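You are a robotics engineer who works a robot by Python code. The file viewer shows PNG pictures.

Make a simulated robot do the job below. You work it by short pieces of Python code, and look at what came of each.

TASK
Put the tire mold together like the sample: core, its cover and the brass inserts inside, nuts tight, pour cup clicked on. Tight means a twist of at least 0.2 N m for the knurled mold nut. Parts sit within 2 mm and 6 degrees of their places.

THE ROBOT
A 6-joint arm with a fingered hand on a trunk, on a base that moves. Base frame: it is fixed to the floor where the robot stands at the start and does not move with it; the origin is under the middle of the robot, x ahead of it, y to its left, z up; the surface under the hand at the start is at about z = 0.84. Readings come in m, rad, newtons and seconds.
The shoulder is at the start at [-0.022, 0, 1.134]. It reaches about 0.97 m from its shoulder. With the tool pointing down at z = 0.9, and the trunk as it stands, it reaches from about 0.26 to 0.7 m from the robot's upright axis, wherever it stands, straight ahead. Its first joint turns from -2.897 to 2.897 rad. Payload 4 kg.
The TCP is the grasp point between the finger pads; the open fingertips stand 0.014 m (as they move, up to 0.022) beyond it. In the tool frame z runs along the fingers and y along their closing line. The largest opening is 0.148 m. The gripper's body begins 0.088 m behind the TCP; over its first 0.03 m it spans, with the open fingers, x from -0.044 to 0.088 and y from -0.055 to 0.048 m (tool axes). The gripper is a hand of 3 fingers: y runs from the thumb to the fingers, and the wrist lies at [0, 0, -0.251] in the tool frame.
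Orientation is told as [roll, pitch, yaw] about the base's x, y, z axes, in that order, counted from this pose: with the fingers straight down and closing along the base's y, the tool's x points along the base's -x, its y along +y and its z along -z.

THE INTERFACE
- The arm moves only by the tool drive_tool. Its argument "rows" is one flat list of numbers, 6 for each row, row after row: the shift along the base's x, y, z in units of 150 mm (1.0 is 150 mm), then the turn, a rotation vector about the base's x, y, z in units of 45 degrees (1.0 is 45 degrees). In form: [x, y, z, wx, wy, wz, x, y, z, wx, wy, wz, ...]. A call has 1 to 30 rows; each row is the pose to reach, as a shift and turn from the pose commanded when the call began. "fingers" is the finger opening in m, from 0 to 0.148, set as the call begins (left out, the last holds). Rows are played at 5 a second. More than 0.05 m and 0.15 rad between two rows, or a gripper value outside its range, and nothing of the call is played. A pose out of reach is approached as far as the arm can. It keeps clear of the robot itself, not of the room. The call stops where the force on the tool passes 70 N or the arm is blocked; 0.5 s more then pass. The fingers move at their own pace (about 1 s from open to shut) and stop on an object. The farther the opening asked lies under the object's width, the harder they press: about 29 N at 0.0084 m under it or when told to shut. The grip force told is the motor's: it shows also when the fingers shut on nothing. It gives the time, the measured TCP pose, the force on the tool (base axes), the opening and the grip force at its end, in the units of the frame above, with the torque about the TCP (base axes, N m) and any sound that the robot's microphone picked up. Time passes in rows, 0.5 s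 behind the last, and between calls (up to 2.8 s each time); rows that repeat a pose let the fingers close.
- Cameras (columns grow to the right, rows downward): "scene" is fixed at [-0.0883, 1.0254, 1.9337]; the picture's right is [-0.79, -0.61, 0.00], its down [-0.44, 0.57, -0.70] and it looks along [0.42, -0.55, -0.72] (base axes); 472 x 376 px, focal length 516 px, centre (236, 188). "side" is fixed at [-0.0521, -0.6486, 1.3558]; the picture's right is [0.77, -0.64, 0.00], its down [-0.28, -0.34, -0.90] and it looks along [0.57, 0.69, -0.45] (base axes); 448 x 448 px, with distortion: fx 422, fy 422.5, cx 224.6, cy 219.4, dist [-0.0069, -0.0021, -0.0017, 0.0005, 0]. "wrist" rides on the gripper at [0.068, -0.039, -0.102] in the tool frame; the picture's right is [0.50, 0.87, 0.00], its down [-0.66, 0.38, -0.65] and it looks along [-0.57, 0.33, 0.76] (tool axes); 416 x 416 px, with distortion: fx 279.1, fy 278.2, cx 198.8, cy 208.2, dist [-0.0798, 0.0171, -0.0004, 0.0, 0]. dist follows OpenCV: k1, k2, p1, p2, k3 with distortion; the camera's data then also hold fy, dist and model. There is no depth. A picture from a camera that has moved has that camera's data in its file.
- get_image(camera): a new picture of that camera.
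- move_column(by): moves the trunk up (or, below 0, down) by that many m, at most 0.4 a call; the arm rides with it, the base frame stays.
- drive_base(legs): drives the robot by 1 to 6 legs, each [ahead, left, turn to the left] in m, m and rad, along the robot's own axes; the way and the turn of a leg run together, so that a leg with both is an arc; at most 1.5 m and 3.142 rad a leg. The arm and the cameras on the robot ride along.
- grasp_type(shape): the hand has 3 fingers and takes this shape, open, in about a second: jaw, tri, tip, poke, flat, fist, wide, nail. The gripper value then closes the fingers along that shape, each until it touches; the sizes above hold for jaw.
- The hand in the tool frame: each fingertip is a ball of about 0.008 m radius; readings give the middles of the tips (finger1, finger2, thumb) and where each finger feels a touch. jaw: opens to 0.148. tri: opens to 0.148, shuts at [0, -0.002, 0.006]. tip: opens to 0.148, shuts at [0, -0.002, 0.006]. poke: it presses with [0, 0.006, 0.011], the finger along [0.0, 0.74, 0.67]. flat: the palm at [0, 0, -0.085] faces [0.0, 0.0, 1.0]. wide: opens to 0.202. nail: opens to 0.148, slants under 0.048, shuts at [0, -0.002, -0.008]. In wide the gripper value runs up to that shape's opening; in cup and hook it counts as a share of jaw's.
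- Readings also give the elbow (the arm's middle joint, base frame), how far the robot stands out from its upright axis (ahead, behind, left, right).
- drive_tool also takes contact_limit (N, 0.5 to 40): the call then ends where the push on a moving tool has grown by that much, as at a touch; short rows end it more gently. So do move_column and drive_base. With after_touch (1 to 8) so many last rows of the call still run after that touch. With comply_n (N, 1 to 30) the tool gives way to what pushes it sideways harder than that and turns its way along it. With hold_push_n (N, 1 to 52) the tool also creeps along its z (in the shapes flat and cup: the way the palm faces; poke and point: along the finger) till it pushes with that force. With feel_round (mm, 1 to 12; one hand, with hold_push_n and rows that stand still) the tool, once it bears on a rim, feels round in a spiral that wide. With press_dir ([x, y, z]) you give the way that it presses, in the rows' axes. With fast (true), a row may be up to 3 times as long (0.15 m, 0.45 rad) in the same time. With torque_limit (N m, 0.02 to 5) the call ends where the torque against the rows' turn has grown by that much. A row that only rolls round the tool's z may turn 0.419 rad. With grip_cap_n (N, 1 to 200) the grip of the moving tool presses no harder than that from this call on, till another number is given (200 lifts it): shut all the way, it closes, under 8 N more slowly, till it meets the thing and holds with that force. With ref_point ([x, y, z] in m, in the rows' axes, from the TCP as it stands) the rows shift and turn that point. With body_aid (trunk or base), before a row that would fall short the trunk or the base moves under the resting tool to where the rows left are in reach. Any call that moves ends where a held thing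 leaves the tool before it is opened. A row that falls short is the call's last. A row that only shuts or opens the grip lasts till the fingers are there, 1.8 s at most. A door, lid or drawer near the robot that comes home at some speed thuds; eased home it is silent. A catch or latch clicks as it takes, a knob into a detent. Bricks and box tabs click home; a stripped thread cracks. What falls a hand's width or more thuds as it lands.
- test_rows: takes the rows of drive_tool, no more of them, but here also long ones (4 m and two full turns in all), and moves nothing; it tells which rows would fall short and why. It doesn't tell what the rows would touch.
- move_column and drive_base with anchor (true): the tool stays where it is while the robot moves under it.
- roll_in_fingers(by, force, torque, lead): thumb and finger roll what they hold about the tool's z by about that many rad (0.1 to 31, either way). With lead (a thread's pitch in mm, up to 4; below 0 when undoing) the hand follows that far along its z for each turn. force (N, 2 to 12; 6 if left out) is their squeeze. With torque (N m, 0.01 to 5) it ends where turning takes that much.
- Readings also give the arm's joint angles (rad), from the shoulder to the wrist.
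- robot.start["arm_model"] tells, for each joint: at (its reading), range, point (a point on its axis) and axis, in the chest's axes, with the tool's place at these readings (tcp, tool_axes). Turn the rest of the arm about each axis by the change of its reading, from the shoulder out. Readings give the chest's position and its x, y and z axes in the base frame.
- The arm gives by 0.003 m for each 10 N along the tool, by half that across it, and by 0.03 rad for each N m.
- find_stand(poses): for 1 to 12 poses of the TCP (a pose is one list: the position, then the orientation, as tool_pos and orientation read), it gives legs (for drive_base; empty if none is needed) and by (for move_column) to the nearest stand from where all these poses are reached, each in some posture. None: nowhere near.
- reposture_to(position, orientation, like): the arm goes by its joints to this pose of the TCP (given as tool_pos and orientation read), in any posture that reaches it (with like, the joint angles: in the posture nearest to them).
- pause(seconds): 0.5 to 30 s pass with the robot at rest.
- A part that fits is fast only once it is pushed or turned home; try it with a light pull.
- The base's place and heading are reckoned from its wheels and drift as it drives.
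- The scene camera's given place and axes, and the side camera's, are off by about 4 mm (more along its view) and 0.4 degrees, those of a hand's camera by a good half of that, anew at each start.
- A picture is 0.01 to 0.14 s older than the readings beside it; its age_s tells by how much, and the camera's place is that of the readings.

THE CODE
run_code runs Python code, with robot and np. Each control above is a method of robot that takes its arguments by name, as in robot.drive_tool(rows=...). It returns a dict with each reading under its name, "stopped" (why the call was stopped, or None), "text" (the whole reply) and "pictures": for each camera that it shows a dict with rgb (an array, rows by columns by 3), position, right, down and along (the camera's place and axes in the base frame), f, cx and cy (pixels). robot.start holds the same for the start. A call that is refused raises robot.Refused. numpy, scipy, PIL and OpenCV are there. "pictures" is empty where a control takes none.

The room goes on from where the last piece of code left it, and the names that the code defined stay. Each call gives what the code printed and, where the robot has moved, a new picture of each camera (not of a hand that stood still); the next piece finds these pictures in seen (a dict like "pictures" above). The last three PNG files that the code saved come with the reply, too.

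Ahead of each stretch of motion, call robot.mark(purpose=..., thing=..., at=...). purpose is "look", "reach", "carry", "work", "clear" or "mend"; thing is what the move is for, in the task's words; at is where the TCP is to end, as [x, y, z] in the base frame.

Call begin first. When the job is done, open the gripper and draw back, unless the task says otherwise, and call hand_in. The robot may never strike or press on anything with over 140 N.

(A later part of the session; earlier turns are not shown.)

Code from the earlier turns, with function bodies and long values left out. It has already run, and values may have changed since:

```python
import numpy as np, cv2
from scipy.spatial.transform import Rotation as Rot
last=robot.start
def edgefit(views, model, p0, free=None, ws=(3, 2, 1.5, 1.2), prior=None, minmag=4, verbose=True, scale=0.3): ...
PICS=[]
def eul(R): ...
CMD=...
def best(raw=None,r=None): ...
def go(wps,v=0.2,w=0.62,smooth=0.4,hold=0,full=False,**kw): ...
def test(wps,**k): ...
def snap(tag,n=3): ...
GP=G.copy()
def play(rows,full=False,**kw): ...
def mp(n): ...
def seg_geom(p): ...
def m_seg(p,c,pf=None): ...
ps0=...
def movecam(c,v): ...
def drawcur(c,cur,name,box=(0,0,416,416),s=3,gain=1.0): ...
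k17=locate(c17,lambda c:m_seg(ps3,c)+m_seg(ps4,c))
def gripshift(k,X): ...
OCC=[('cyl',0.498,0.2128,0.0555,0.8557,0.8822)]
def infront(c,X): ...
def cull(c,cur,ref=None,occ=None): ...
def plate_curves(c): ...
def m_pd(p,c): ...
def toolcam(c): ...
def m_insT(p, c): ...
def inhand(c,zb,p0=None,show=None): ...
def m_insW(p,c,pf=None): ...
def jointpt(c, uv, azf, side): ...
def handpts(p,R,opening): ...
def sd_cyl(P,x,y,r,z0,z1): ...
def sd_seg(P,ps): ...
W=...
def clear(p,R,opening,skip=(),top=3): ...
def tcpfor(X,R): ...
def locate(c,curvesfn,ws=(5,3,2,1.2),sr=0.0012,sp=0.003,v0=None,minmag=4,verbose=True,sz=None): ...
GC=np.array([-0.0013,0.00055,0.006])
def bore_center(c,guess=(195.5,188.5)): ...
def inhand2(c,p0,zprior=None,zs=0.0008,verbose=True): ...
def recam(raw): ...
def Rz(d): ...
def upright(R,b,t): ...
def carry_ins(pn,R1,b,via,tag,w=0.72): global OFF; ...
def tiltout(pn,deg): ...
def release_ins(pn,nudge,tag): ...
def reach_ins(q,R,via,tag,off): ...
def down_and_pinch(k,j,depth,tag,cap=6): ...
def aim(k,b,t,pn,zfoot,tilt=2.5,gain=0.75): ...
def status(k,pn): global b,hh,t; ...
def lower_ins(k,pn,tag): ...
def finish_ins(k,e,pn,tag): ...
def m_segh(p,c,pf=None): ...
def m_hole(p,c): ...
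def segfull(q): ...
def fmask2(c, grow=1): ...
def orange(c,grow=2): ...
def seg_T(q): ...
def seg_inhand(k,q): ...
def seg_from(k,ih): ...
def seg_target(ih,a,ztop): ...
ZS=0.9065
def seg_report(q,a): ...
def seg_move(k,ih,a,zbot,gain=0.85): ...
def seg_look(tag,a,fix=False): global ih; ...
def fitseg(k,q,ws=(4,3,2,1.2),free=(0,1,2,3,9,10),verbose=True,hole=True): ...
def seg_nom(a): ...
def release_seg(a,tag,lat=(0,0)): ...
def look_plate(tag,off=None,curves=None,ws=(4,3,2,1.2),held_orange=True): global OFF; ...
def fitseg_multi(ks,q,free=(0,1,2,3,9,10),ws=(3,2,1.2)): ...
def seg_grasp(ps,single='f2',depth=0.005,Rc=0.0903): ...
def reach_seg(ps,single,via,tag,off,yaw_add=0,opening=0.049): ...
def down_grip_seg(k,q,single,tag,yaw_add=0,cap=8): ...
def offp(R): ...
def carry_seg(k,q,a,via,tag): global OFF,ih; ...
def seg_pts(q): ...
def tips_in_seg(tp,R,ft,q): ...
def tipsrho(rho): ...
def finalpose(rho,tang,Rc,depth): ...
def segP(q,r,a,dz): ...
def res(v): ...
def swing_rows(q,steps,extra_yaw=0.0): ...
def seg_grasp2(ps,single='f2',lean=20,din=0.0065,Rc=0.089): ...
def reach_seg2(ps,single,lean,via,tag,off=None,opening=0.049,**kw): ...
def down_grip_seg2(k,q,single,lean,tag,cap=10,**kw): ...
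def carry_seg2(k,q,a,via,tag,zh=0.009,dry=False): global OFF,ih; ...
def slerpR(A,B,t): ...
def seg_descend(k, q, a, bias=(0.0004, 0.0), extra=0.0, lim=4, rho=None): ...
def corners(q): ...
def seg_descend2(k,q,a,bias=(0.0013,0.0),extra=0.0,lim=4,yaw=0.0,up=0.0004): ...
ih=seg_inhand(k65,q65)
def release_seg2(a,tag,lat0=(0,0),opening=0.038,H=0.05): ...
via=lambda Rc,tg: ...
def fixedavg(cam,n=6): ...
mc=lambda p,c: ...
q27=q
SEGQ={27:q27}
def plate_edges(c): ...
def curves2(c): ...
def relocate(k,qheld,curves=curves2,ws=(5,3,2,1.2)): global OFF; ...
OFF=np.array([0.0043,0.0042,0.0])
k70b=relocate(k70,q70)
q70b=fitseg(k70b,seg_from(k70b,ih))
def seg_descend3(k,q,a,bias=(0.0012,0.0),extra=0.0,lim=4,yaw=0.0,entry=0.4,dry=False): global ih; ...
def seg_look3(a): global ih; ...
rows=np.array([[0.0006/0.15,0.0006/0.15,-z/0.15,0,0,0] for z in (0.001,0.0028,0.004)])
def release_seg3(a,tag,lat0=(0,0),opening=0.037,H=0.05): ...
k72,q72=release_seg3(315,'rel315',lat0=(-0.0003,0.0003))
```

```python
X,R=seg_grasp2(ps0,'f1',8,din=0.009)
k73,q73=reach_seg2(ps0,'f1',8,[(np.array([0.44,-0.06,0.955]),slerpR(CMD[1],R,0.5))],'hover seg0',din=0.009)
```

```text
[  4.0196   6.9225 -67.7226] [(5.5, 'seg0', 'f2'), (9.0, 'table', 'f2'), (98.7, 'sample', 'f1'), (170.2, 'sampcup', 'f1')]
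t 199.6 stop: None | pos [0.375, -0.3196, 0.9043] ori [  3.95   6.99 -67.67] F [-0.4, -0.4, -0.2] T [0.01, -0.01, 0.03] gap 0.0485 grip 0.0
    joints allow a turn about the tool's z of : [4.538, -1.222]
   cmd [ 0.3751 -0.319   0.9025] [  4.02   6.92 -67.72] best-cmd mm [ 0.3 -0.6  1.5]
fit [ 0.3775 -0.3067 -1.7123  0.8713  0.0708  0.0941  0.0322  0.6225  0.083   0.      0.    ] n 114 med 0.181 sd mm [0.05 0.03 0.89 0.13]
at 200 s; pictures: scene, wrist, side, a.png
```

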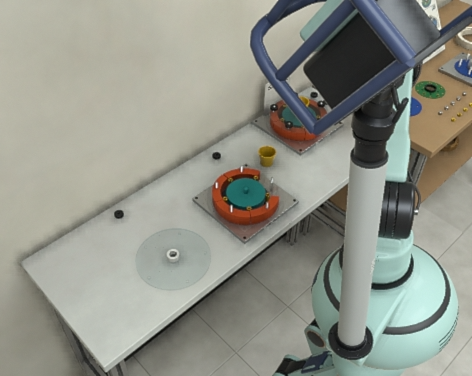

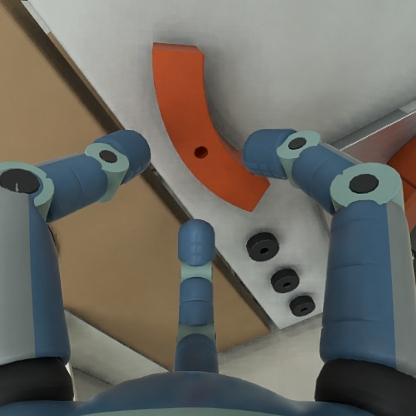

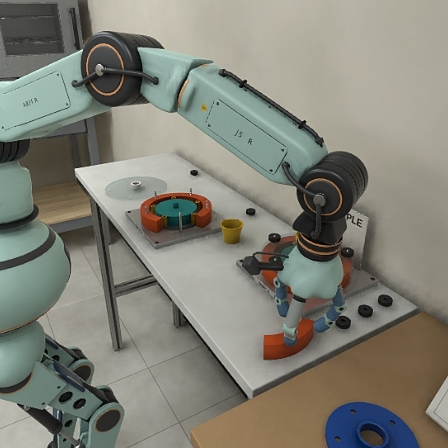

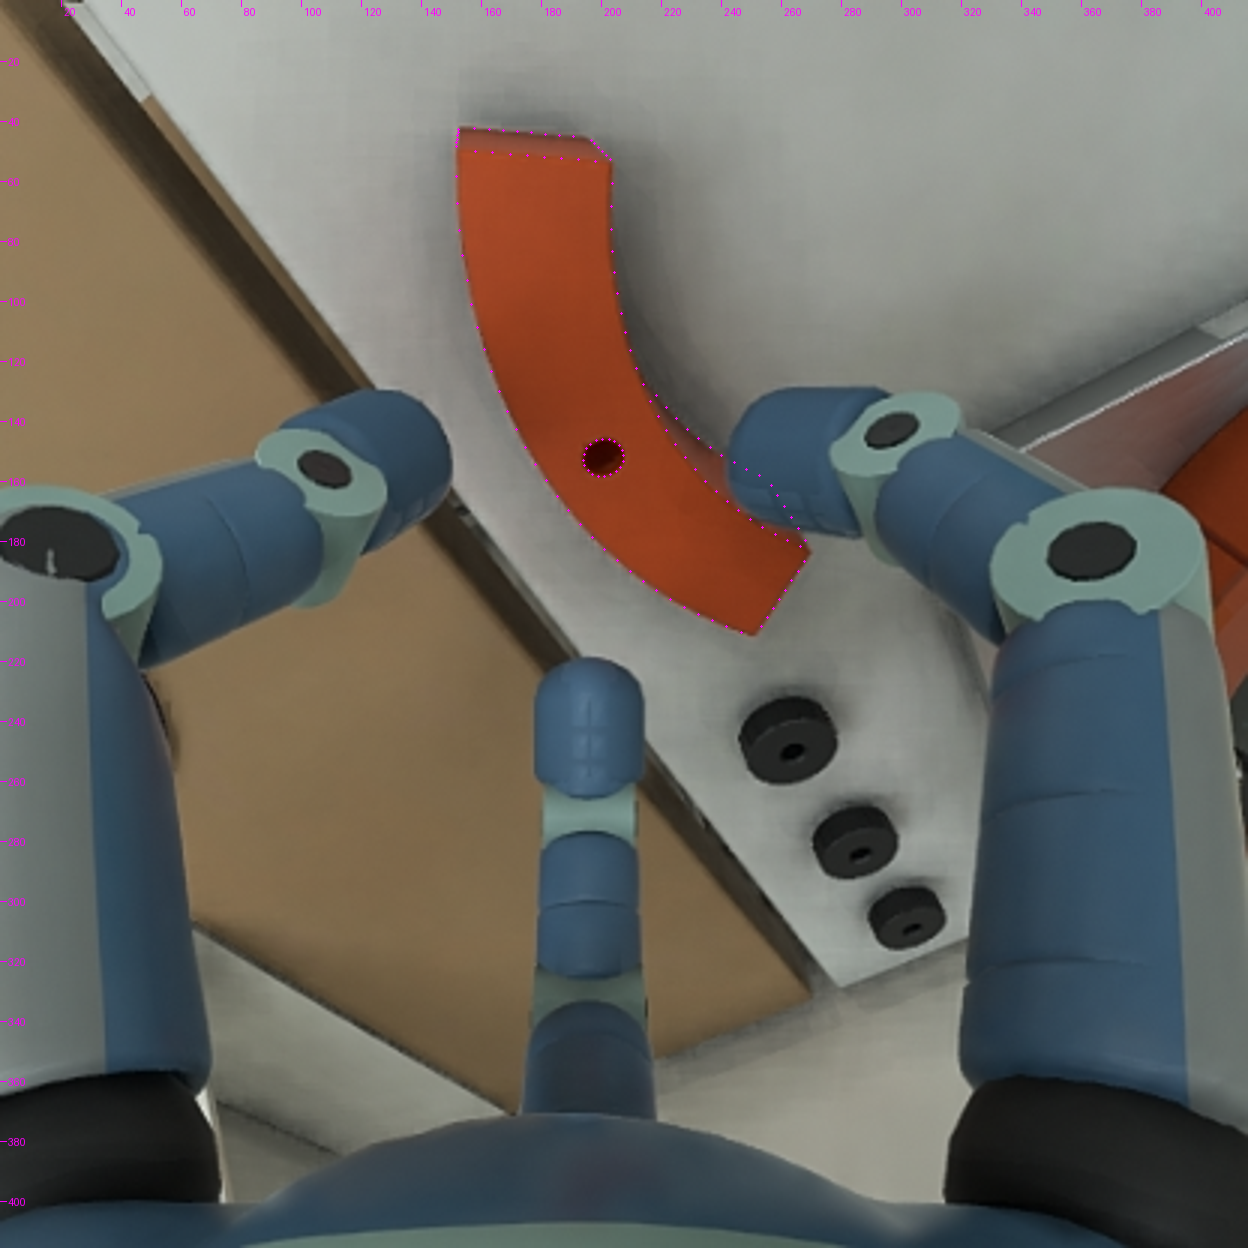

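```python
k74,q74=down_grip_seg2(k73,q73,'f1',8,'grip seg0',din=0.0085)
drawcur(k74,m_segh(q74,k74),'a.png')
```

```text
shift [ -0.9   1.4 -36.2] -0.18
t 201.2 stop: None | pos [0.3736, -0.3184, 0.8685] ori [  3.95   6.99 -67.67] F [-0.8, -0.1, -1.0] T [0.06, 0.02, -0.01] gap 0.0485 grip 0.0
    joints allow a turn about the tool's z of : [4.538, -1.222]
   cmd [ 0.3742 -0.3176  0.8662] [  4.02   6.92 -67.9 ] best-cmd mm [-0.1 -0.7  2.5]
t 203.1 stop: None | pos [0.3737, -0.3184, 0.8682] ori [  3.95   6.99 -67.67] F [-0.7, 0.7, 0.9] T [-0.01, 0.02, 0.02] gap 0.0293 grip 9.9
    mean force : [-0.17, 0.07, -0.02]
    touch : [[0.0145, 0.0092, 0.0055], [-0.0109, 0.0099, 0.0065], [0.0037, -0.0158, 0.005]]
    joints allow a turn about the tool's z of : [4.538, -1.222]
   cmd [ 0.3742 -0.3176  0.8662] [  4.02   6.92 -67.9 ] best-cmd mm [-0.  -0.9  2.3]
[[0.0196, 0.0111, 0.0051], [-0.0171, 0.0084, 0.0038], [-0.0002, -0.0193, 0.0042]]
fit [ 0.3787 -0.3079 -1.7144  0.8718  0.0708  0.0941  0.0322  0.6225  0.083   0.      0.    ] n 107 med 0.199 sd mm [0.04 0.03 0.71 0.08]
fit [ 0.3786 -0.3079 -1.7142  0.8719  0.0708  0.0941  0.0322  0.6225  0.083   0.0162  0.0024] n 106 med 0.18 sd mm [0.04 0.03 0.78 0.09 2.56 1.63]
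moved [ 1.1 -1.2  0.6] yaw/tilt [-0.11  0.93  0.13]
[[ 65.9  -1.5  -8.7]
 [100.   14.7 -11.4]
 [ 99.8 -17.8 -11.8]]
at 203 s; pictures: scene, wrist, side, a.png
```

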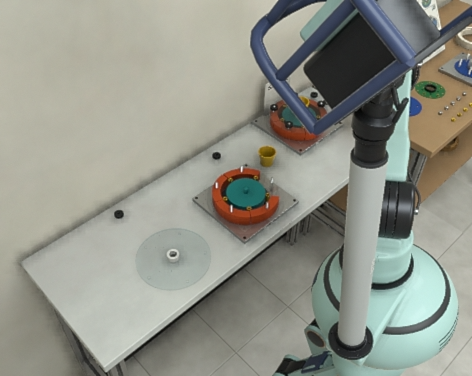

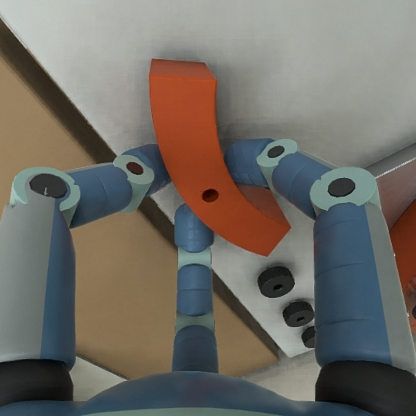

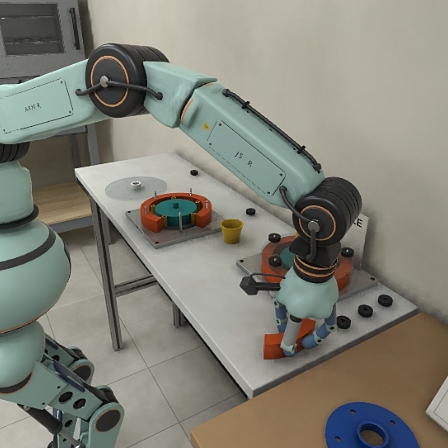

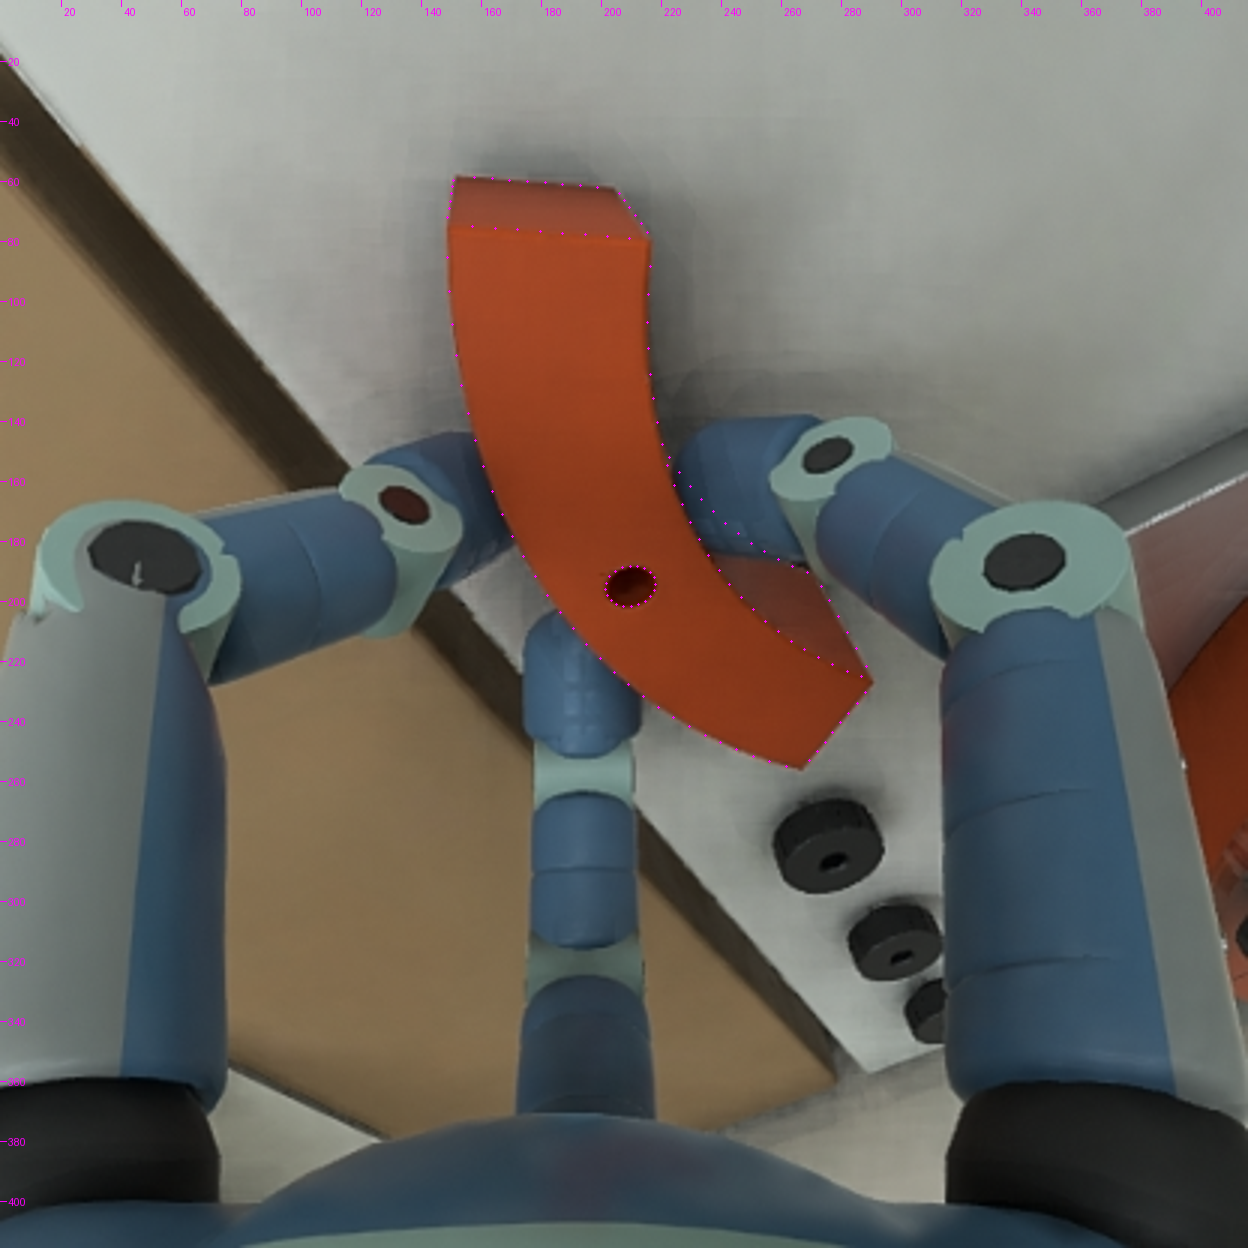

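```python
W.pop('seg0')
def carry_seg3(k,q,a,via,tag,zh=0.007):
    global ih,OFF
    ih=seg_inhand(k,q); tp,Rt=seg_target(ih,a,ZS+zh+0.0322); Rc=Rz(-0.25)@Rt; tg=tp-offp(Rt)
    wps=via(Rc,tg)+[(tg+[0,0,0.014],Rc),(tg,None,0.03)]
    robot.mark(purpose='carry',thing='mold segment',at=list(tg+[0,0,-0.06]))
    go(wps,smooth=0.6,w=0.72); print(last['fingertips'])
    OFF=offp(Rt)+(best()[0]-CMD[0])*0.7; return seg_look3(a)
via=lambda Rc,tg:[(CMD[0]+[0,0,0.02],None,0.06),(CMD[0]+[0.0,0.05,0.085],slerpR(CMD[1],Rc,0.2))]
k75,q75=carry_seg3(k74,q74,243,via,'hover 243')
```

```text
t 207.3 stop: None | pos [0.4542, 0.1309, 0.9413] ori [  3.44   6.07 -86.57] F [0.5, 0.7, -0.7] T [0.0, 0.0, 0.0] gap 0.0309 grip 9.8
    touch : [[0.016, 0.0085, 0.0044], [-0.0117, 0.0108, 0.005], [0.0038, -0.0148, 0.0052]]
    joints allow a turn about the tool's z of : [3.84, -2.094]
   cmd [0.4534 0.1305 0.9401] [  3.7    6.05 -86.78] best-cmd mm [0.7 0.5 1.3]
[[0.0196, 0.0111, 0.0051], [-0.0152, 0.0099, 0.0043], [0.0, -0.019, 0.0035]]
locate [-0.35 -0.31 -0.71  0.54 -0.05 -1.72] n 120
   tool in map [0.4552 0.1359 0.9396] [  3.4    6.08 -86.45] OFF [ 1.8  5.4 -0.5]
fit [ 0.46    0.1394 -2.0074  0.9463  0.0708  0.0941  0.0322  0.6225  0.083   0.0261 -0.0012] n 106 med 0.213 sd mm [0.04 0.04 0.83 0.09 2.15 1.8 ]
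   top hole-stud [0.67 0.14] bottom hole-stud [0.71 0.98] bottom z 0.9141 tilt [ 1.49 -0.07] yaw err 1.97
   corners [[68.22, -80.5, 0.9143], [91.51, -80.21, 0.9137], [71.34, -153.0, 0.9151], [94.62, -152.43, 0.9148]]
[[ 66.4  -1.3  -9.5]
 [ 98.5  14.2 -11.6]
 [ 99.7 -18.4 -11.2]]
at 207 s; pictures: scene, wrist, side, a.png
```

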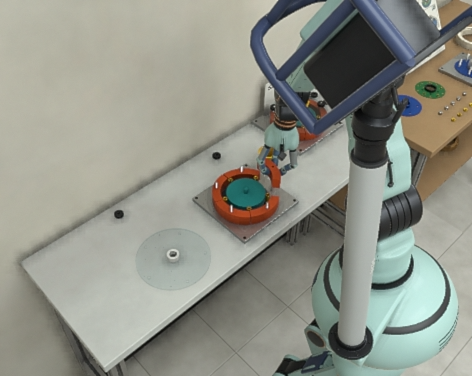

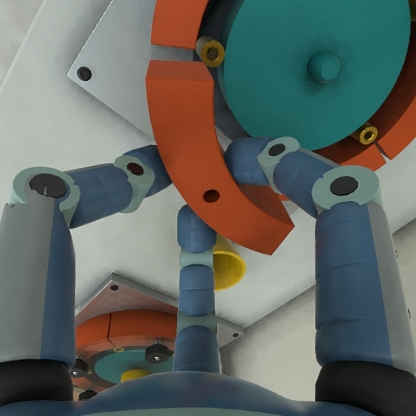

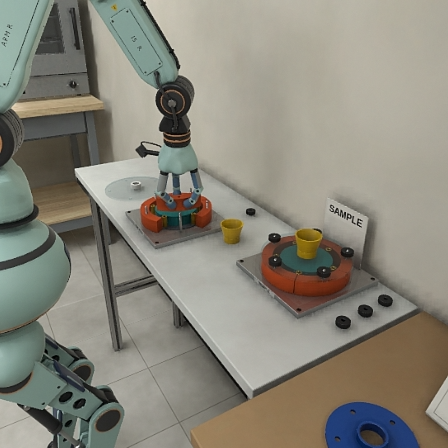

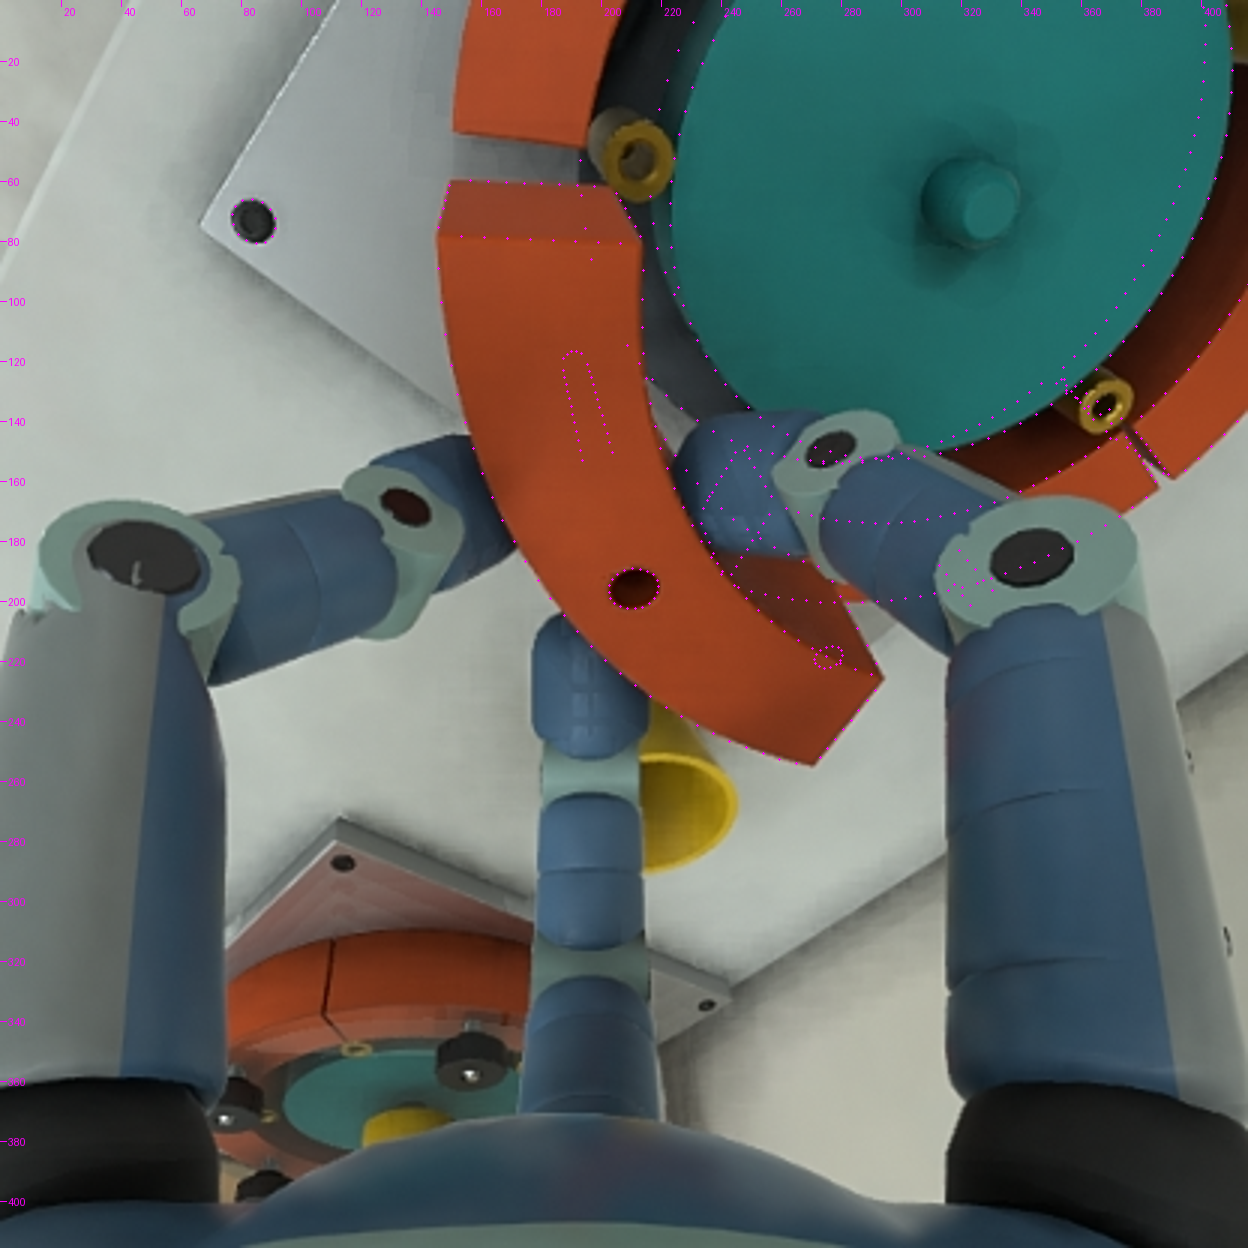

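```python
kk=dict(k75); m=np.zeros((416,416),bool); m[:54,140:225]=True; kk['mask']=m
q171,_=edgefit([kk],m_seg,seg_nom(171),free=[0,1,2],ws=(3,2,1.2),prior=lambda p:(p[:3]-seg_nom(171)[:3])*[300,300,20]); seg_report(q171,171); corners(q171); corners(SEGQ[315])
p,_=edgefit([k75],mc,[0.4957,0.2125],ws=(3,2,1.2))
drawcur(k75,m_seg(q171,k75)+curves2(k75),'a.png',box=(130,0,416,190),s=6,gain=1.3)
```

```text
fit [0.4136 0.2264 2.9787 0.885  0.0708 0.0941 0.0322 0.6225 0.083  0.     0.    ] n 20 med 0.184 sd mm [0.31 0.07 7.39]
   top hole-stud [-1.46  0.3 ] bottom hole-stud [-1.46  0.3 ] bottom z 0.8527 tilt [0. 0.] yaw err -0.35
   corners [[72.21, -154.04, 0.8527], [95.51, -153.95, 0.8527], [71.7, 135.95, 0.8527], [95.0, 135.72, 0.8527]]
   corners [[71.21, -9.95, 0.8524], [94.51, -10.03, 0.8524], [70.56, -81.19, 0.8524], [93.86, -81.29, 0.8524]]
fit [0.4955 0.213 ] n 48 med 0.239 sd mm [0.06 0.07]
at 207 s; pictures: a.png
```

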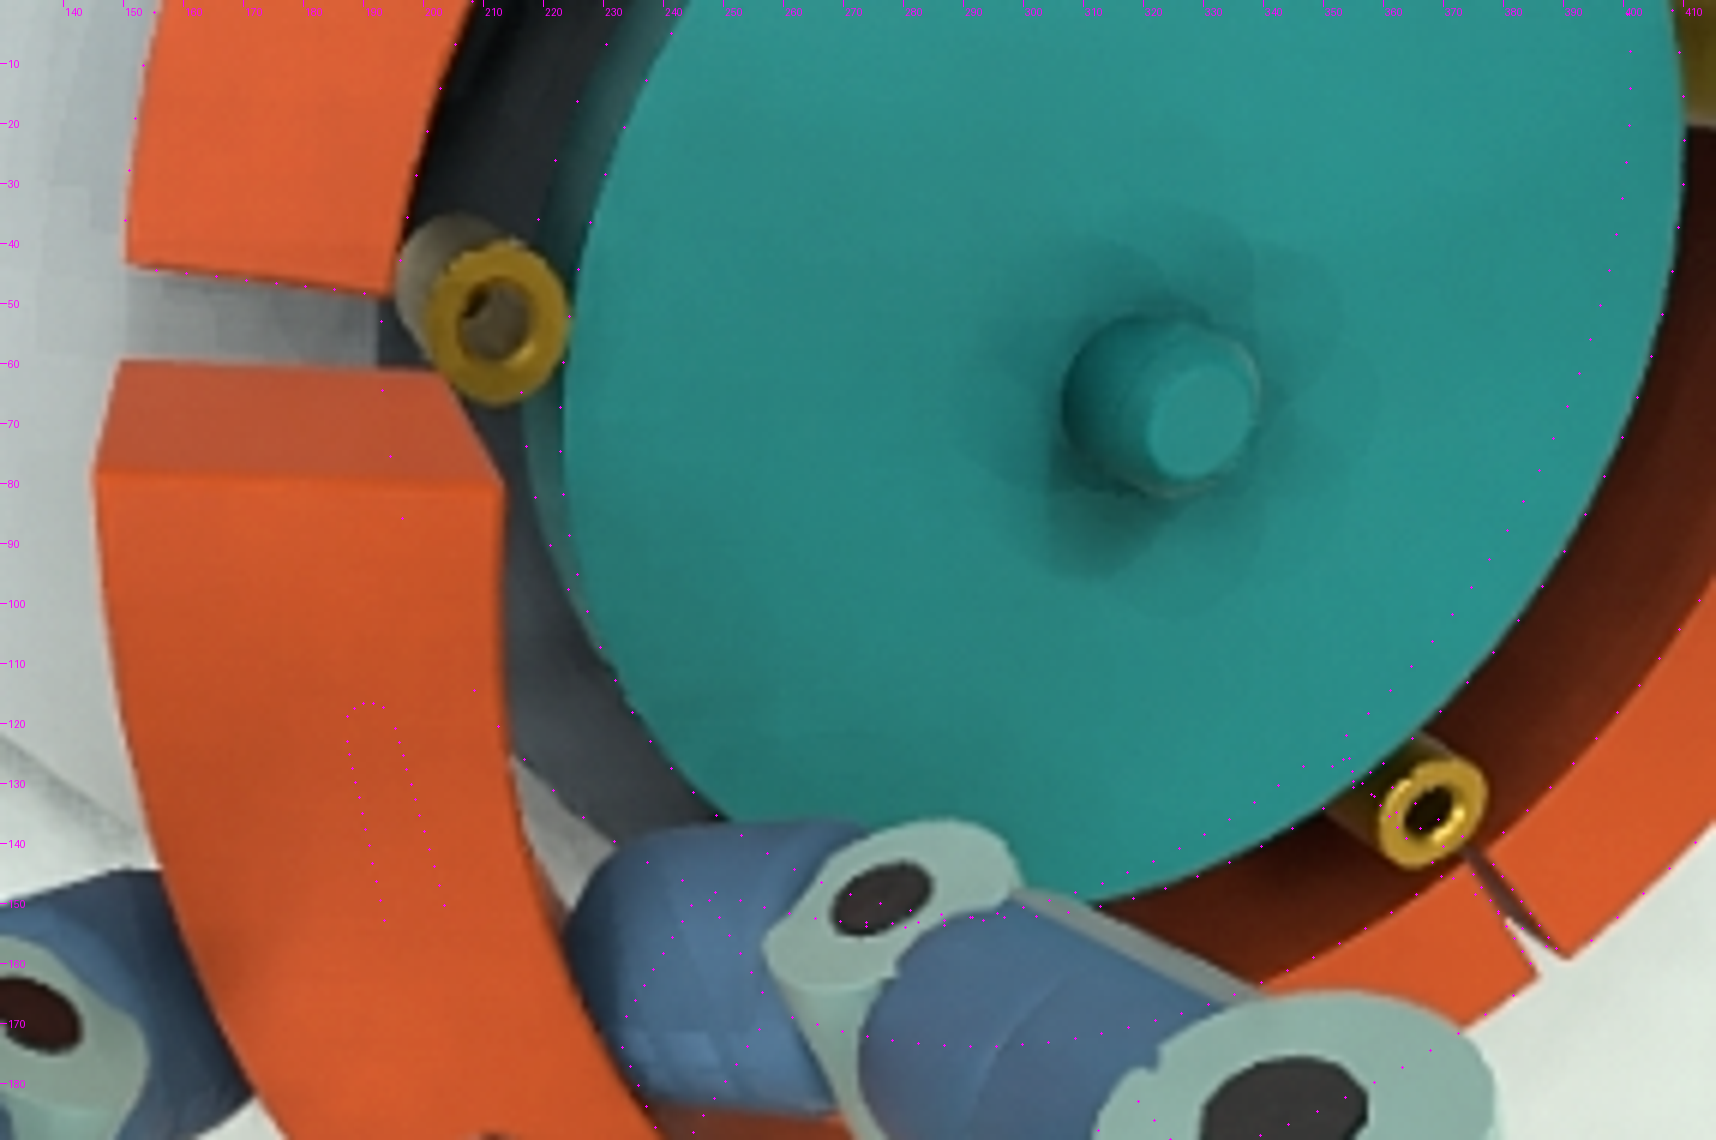

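```python
SEGQ[171]=q171
k76,q76=seg_descend3(k75,q75,243,bias=(0.0011,-0.0006),extra=0.0065,lim=4.5)
```

```text
d [-1.84 -0.85  0.11] [-1.49  0.09 -1.97] full 0.0614 D 0.0539 [(-0.2, 'core', 'f1'), (4.7, 'st243', 'f1'), (21.6, 'in207', 'f1')]
t 210.7 stop: None | pos [0.4519, 0.1299, 0.8822] ori [  3.55   4.64 -88.75] F [-0.3, -1.7, 2.6] T [0.11, -0.05, 0.02] gap 0.0313 grip 10.4
    touch : [[0.0191, 0.0103, 0.0043], [-0.0107, 0.012, 0.006], [0.0036, -0.0161, 0.0054]]
    joints allow a turn about the tool's z of : [3.84, -2.094]
   cmd [0.4515 0.1296 0.8799] [  3.55   4.56 -88.77] best-cmd mm [ 1.  -0.2  2.6]
[[0.0201, 0.011, 0.0039], [-0.0152, 0.0099, 0.0043], [0.0, -0.019, 0.0035]]
locate [ 1.06 -0.46  1.99 -0.02 -0.03  1.55] n 70
   tool in map [0.4544 0.1346 0.8814] [  3.64   4.6  -88.53] OFF [2.9 5.  1.5]
fit [ 0.4595  0.1376 -2.048   0.8879  0.0708  0.0941  0.0322  0.6225  0.083   0.0286 -0.0233] n 85 med 0.145 sd mm [0.04 0.04 0.93 0.11 3.15 2.3 ]
   top hole-stud [ 0.14 -1.66] bottom hole-stud [ 0.89 -0.74] bottom z 0.8557 tilt [ 1.64 -1.34] yaw err -0.35
   corners [[71.92, -80.71, 0.8569], [95.21, -80.94, 0.8563], [70.01, -151.83, 0.8563], [93.29, -152.13, 0.8555]]
[[ 66.1  -2.1  -8.7]
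 [ 98.4  13.9 -11. ]
 [ 99.8 -18.7 -10.5]]
at 211 s; pictures: scene, wrist, side, a.png
```

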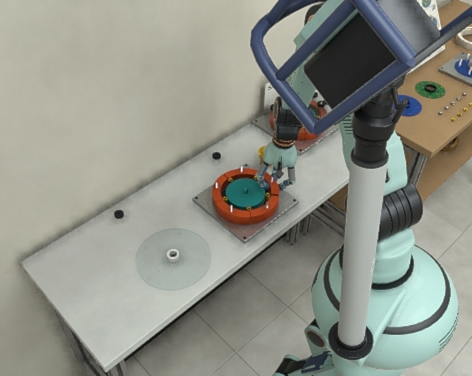

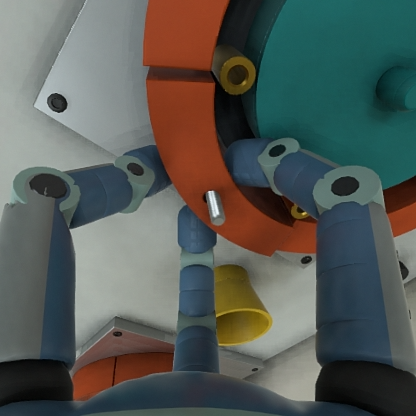

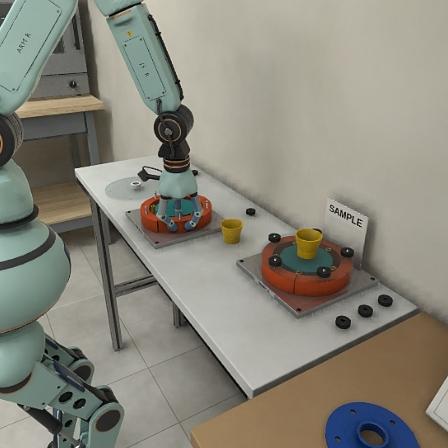

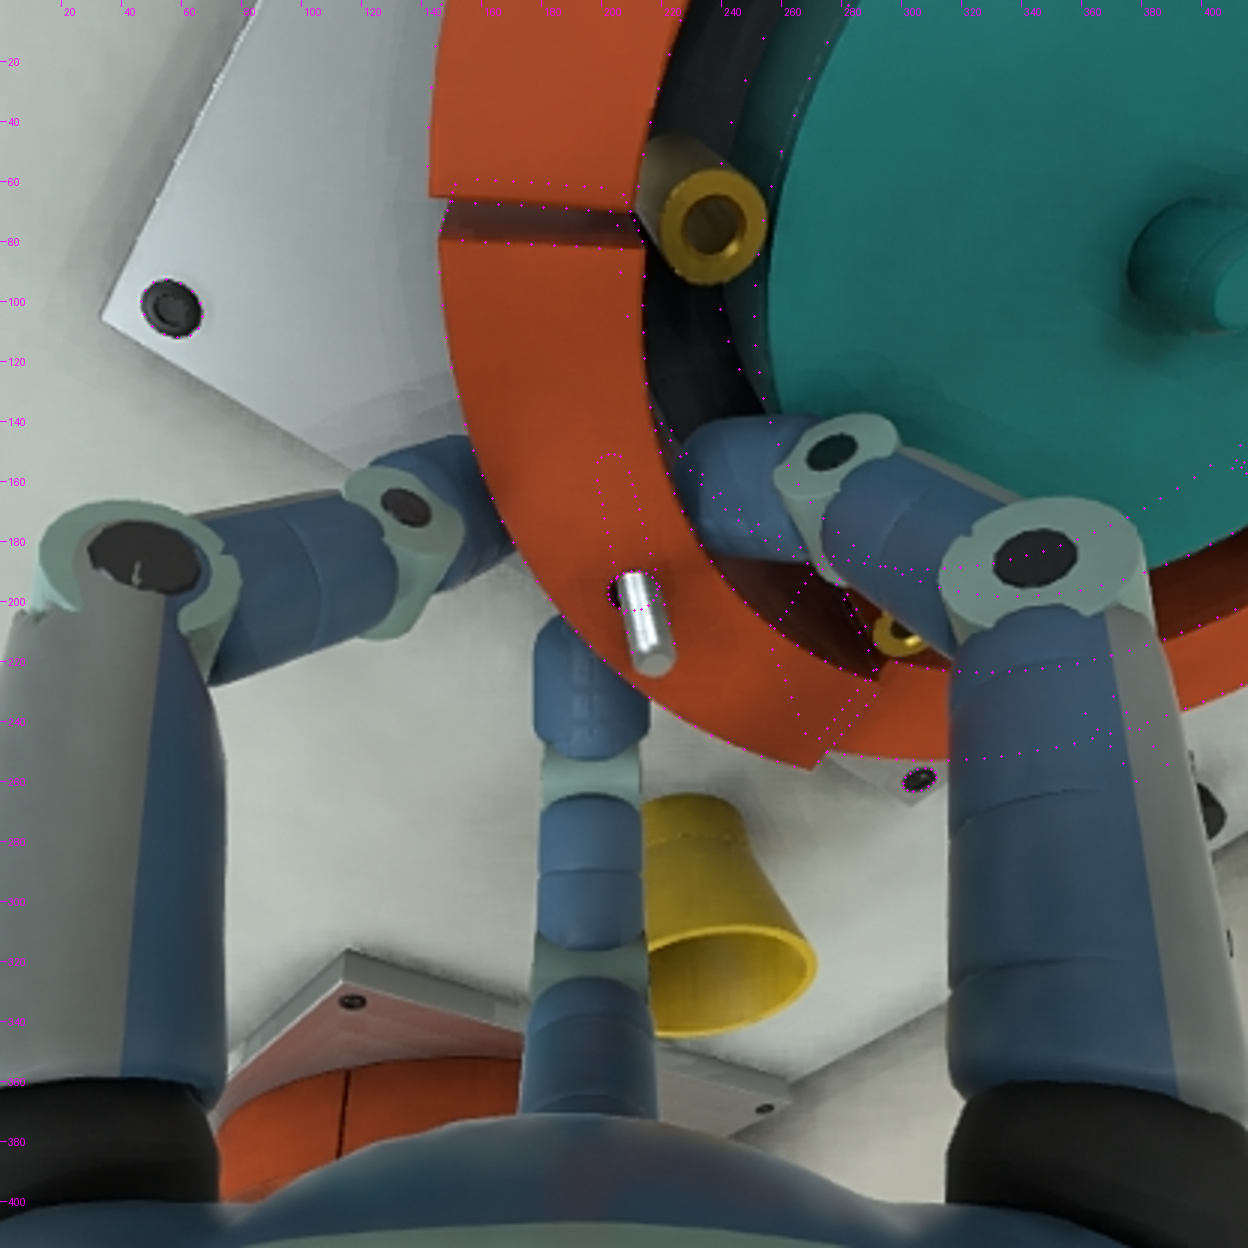

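```python
w=np.array([0,0,np.deg2rad(0.9)]); piv=np.r_[mp('st243')[:2],k76['tp'][2]]; d=piv+Rot.from_rotvec(w).apply(k76['tp']-piv)-k76['tp']+np.array([-0.0005,-0.0001,0.0003])
play(np.array([np.r_[d/0.15,w/(np.pi/4)]]))
k77,q77=release_seg3(243,'rel243',lat0=(0,0))
p,_=edgefit([k77],mc,[0.4965,0.2135],ws=(5,3,2,1.2))
```

```text
t 211.1 stop: None | pos [0.4518, 0.1295, 0.882] ori [  3.72   4.7  -87.89] F [1.9, 1.2, 2.5] T [0.07, -0.01, 0.0] gap 0.0313 grip 10.1
    touch : [[0.0183, 0.011, 0.0041], [-0.0108, 0.0122, 0.0048], [0.0044, -0.0146, 0.0053]]
    joints allow a turn about the tool's z of : [3.84, -2.094]
   cmd [0.4511 0.1294 0.8802] [  3.55   4.56 -87.87] best-cmd mm [ 1.3 -0.   2.1]
t 212.7 stop: None | pos [0.4532, 0.1293, 0.9326] ori [  3.61   4.58 -87.78] F [-0.4, 0.9, 0.1] T [0.0, 0.01, 0.0] gap 0.0372 grip 0.1
    joints allow a turn about the tool's z of : [3.665, -2.269]
   cmd [0.4511 0.1294 0.9302] [  3.55   4.56 -87.87] best-cmd mm [ 1.8 -0.5  2.9]
locate [-0.17 -0.88 -0.62 -0.17 -0.29 -0.3 ] n 138
   tool in map [0.4538 0.1335 0.9311] [  3.72   4.59 -87.65] OFF [2.7 4.1 0.9]
fit [0.4598 0.1382 4.2386 0.8832 0.0708 0.0941 0.0322 0.6225 0.083  0.     0.    ] n 73 med 0.16 sd mm [0.05 0.05 1.06 0.16]
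   top hole-stud [ 0.45 -1.08] bottom hole-stud [ 0.45 -1.08] bottom z 0.851 tilt [0. 0.] yaw err -0.16
   corners [[72.01, -81.07, 0.851], [95.31, -81.17, 0.851], [70.71, -151.75, 0.851], [94.01, -152.02, 0.851]]
fit [0.4962 0.2138] n 35 med 0.206 sd mm [0.06 0.08]
at 213 s; pictures: scene, wrist, side, a.png
```

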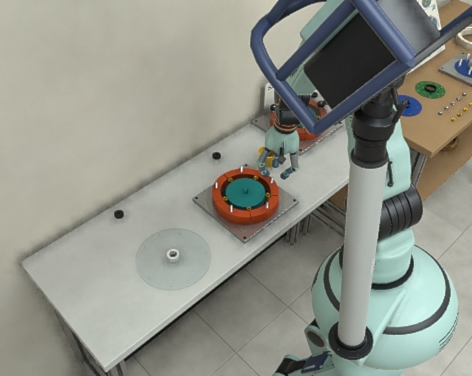

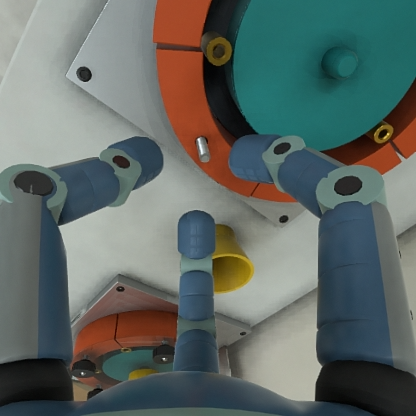

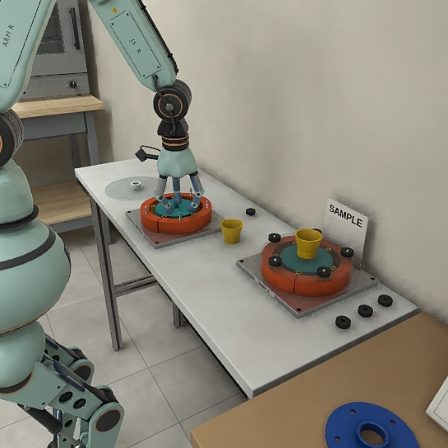

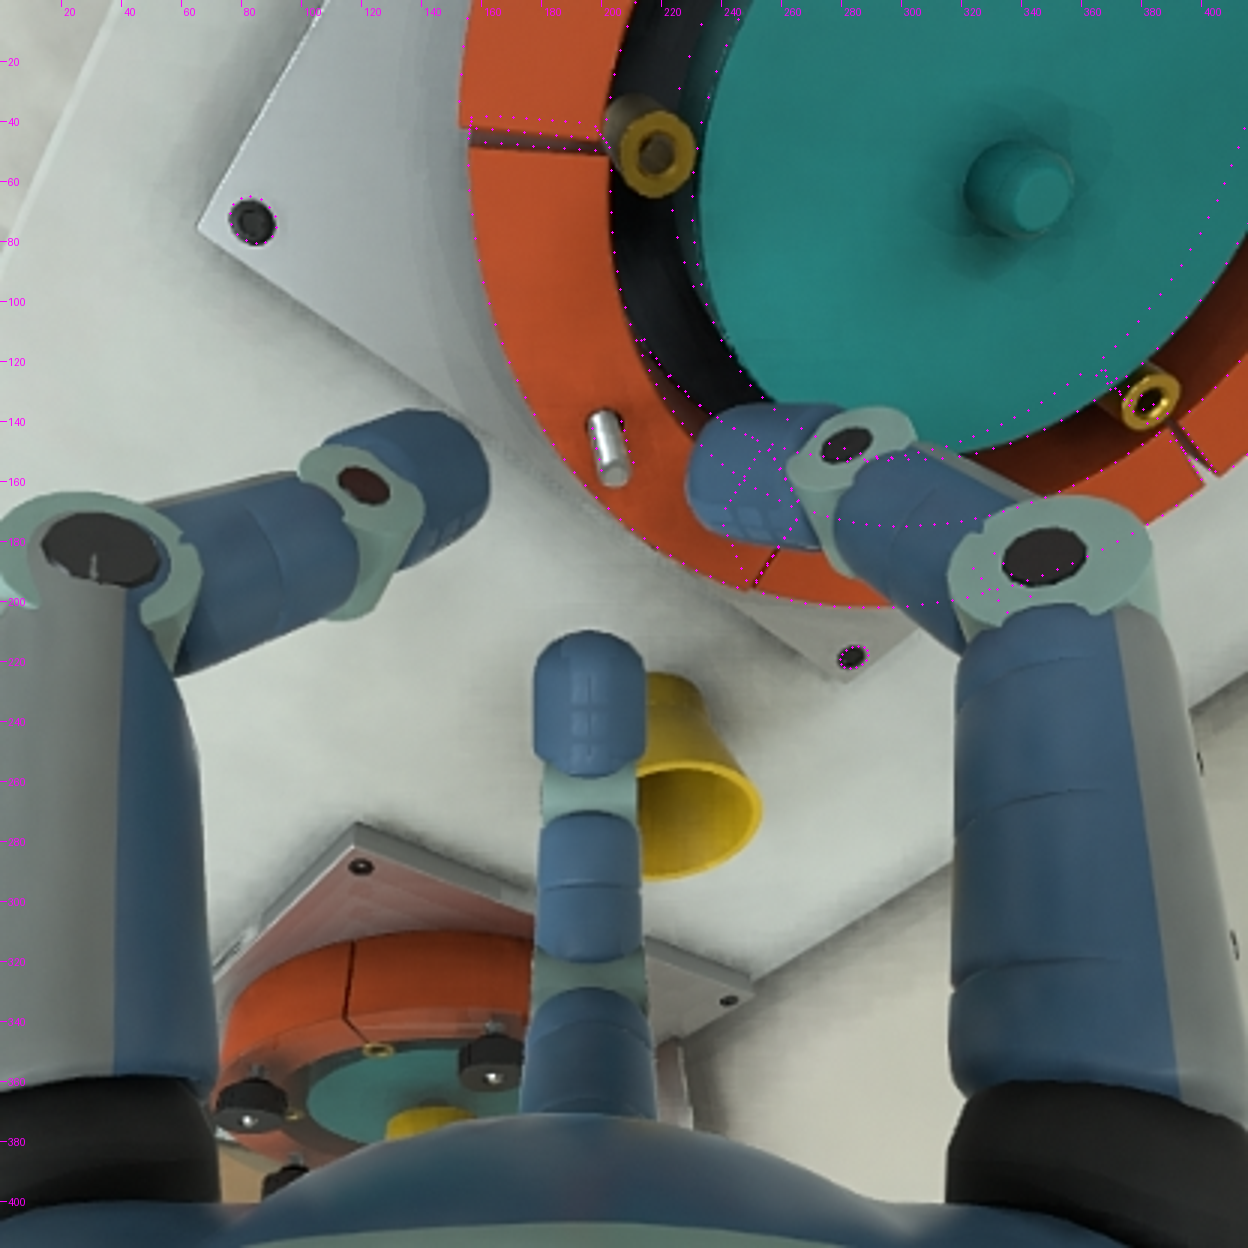

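```python
SEGQ[243]=q77
cs3=fixedavg('side',10); cc3=fixedavg('scene',10)
for vs in ([cs3,cc3],[cc3]): p,_=edgefit(vs,mc,[0.4965,0.2135],ws=(1.5,1.0))
LID=np.array([0.5257,0.4855,0.8456])
def stretch(c,box,s,lo=2,hi=99.5):
    x0,y0,x1,y1=[int(b) for b in box]; c2=dict(c); g=c['rgb'].astype(float); sub=g[max(0,y0):y1,max(0,x0):x1]
    a,b=np.percentile(sub,lo),np.percentile(sub,hi); c2['rgb']=np.clip((g-a)/(b-a)*255,0,255).astype(np.uint8); return c2
b1=(130,222,216,296); b2=(98,170,176,205)
drawcur(stretch(cc3,b1,1,8),[],'a.png',box=b1,s=14); drawcur(stretch(cs3,b2,1,12),[],'b.png',box=b2,s=18)
print([(i,p['tag']) for i,p in enumerate(PICS)])
drawcur(k17,[],'c.png')
```

```text
fit [0.4966 0.2141] n 161 med 0.222 sd mm [0.16 0.2 ]
fit [0.4968 0.2142] n 88 med 0.282 sd mm [0.26 0.29]
[(0, 'start'), (1, 'above core'), (2, 'above core'), (3, 'at core'), (4, 'core gripped'), (5, 'core over plate'), (6, 'core low'), (7, 'core down'), (8, 'core down2'), (9, 'core released'), (10, 'above core placed'), (11, 'above cover'), (12, 'cover touch'), (13, 'cover gripped'), (14, 'cover over core'), (15, 'cover low'), (16, 'cover seated'), (17, 'cover placed'), (18, 'after drive'), (19, 'above ins5'), (20, 'above ins5'), (21, 'at ins5'), (22, 'ins5 gripped'), (23, 'ins5 over pin'), (24, 'ins5 low'), (25, 'ins5 on pin'), (26, 'ins5 released'), (27, 'above ins4'), (28, 'at ins4'), (29, 'at ins4 gripped'), (30, 'ins4 over pin'), (31, 'ins4 low'), (32, 'ins4 on pin'), (33, 'ins4 released'), (34, 'ins4 released2'), (35, 'above ins3'), (36, 'at ins3'), (37, 'at ins3 gripped'), (38, 'ins3 over pin'), (39, 'ins3 low'), (40, 'ins3 on pin'), (41, 'ins3 on pin released'), (42, 'above seg1'), (43, 'seg1 gripped'), (44, 'seg1 over stud'), (45, 'seg1 low'), (46, 'seg1 down'), (47, 'seg1 down2'), (48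, 'seg1 placed'), (49, 'above ins2'), (50, 'at ins2'), (51, 'at ins2 gripped'), (52, 'ins2 over pin'), (53, 'ins2 low'), (54, 'ins2 on pin'), (55, 'ins2 on pin released'), (56, 'above ins1'), (57, 'at ins1'), (58, 'at ins1 gripped'), (59, 'ins1 over pin'), (60, 'ins1 low'), (61, 'ins1 on pin'), (62, 'ins1 on pin released'), (63, 'above seg2'), (64, 'seg2 gripped'), (65, 'seg2 over stud'), (66, 'seg2 righted'), (67, 'regrip'), (68, 'swing1'), (69, 'swing2'), (70, 'down2'), (71, 'down3'), (72, 'rel99'), (73, 'hover seg4'), (74, 'grip seg4'), (75, 'hover 27'), (76, 'align 27'), (77, 'down 27'), (78, 'down 27'), (79, 'down27b'), (80, 'down27c'), (81, 'rel27'), (82, 'hover seg3'), (83, 'grip seg3'), (84, 'hover 315'), (85, 'down 315'), (86, 'rel315'), (87, 'hover seg0'), (88, 'grip seg0'), (89, 'down 243'), (90, 'down 243'), (91, 'rel243')]
at 213 s; pictures: a.png, b.png, c.png
```

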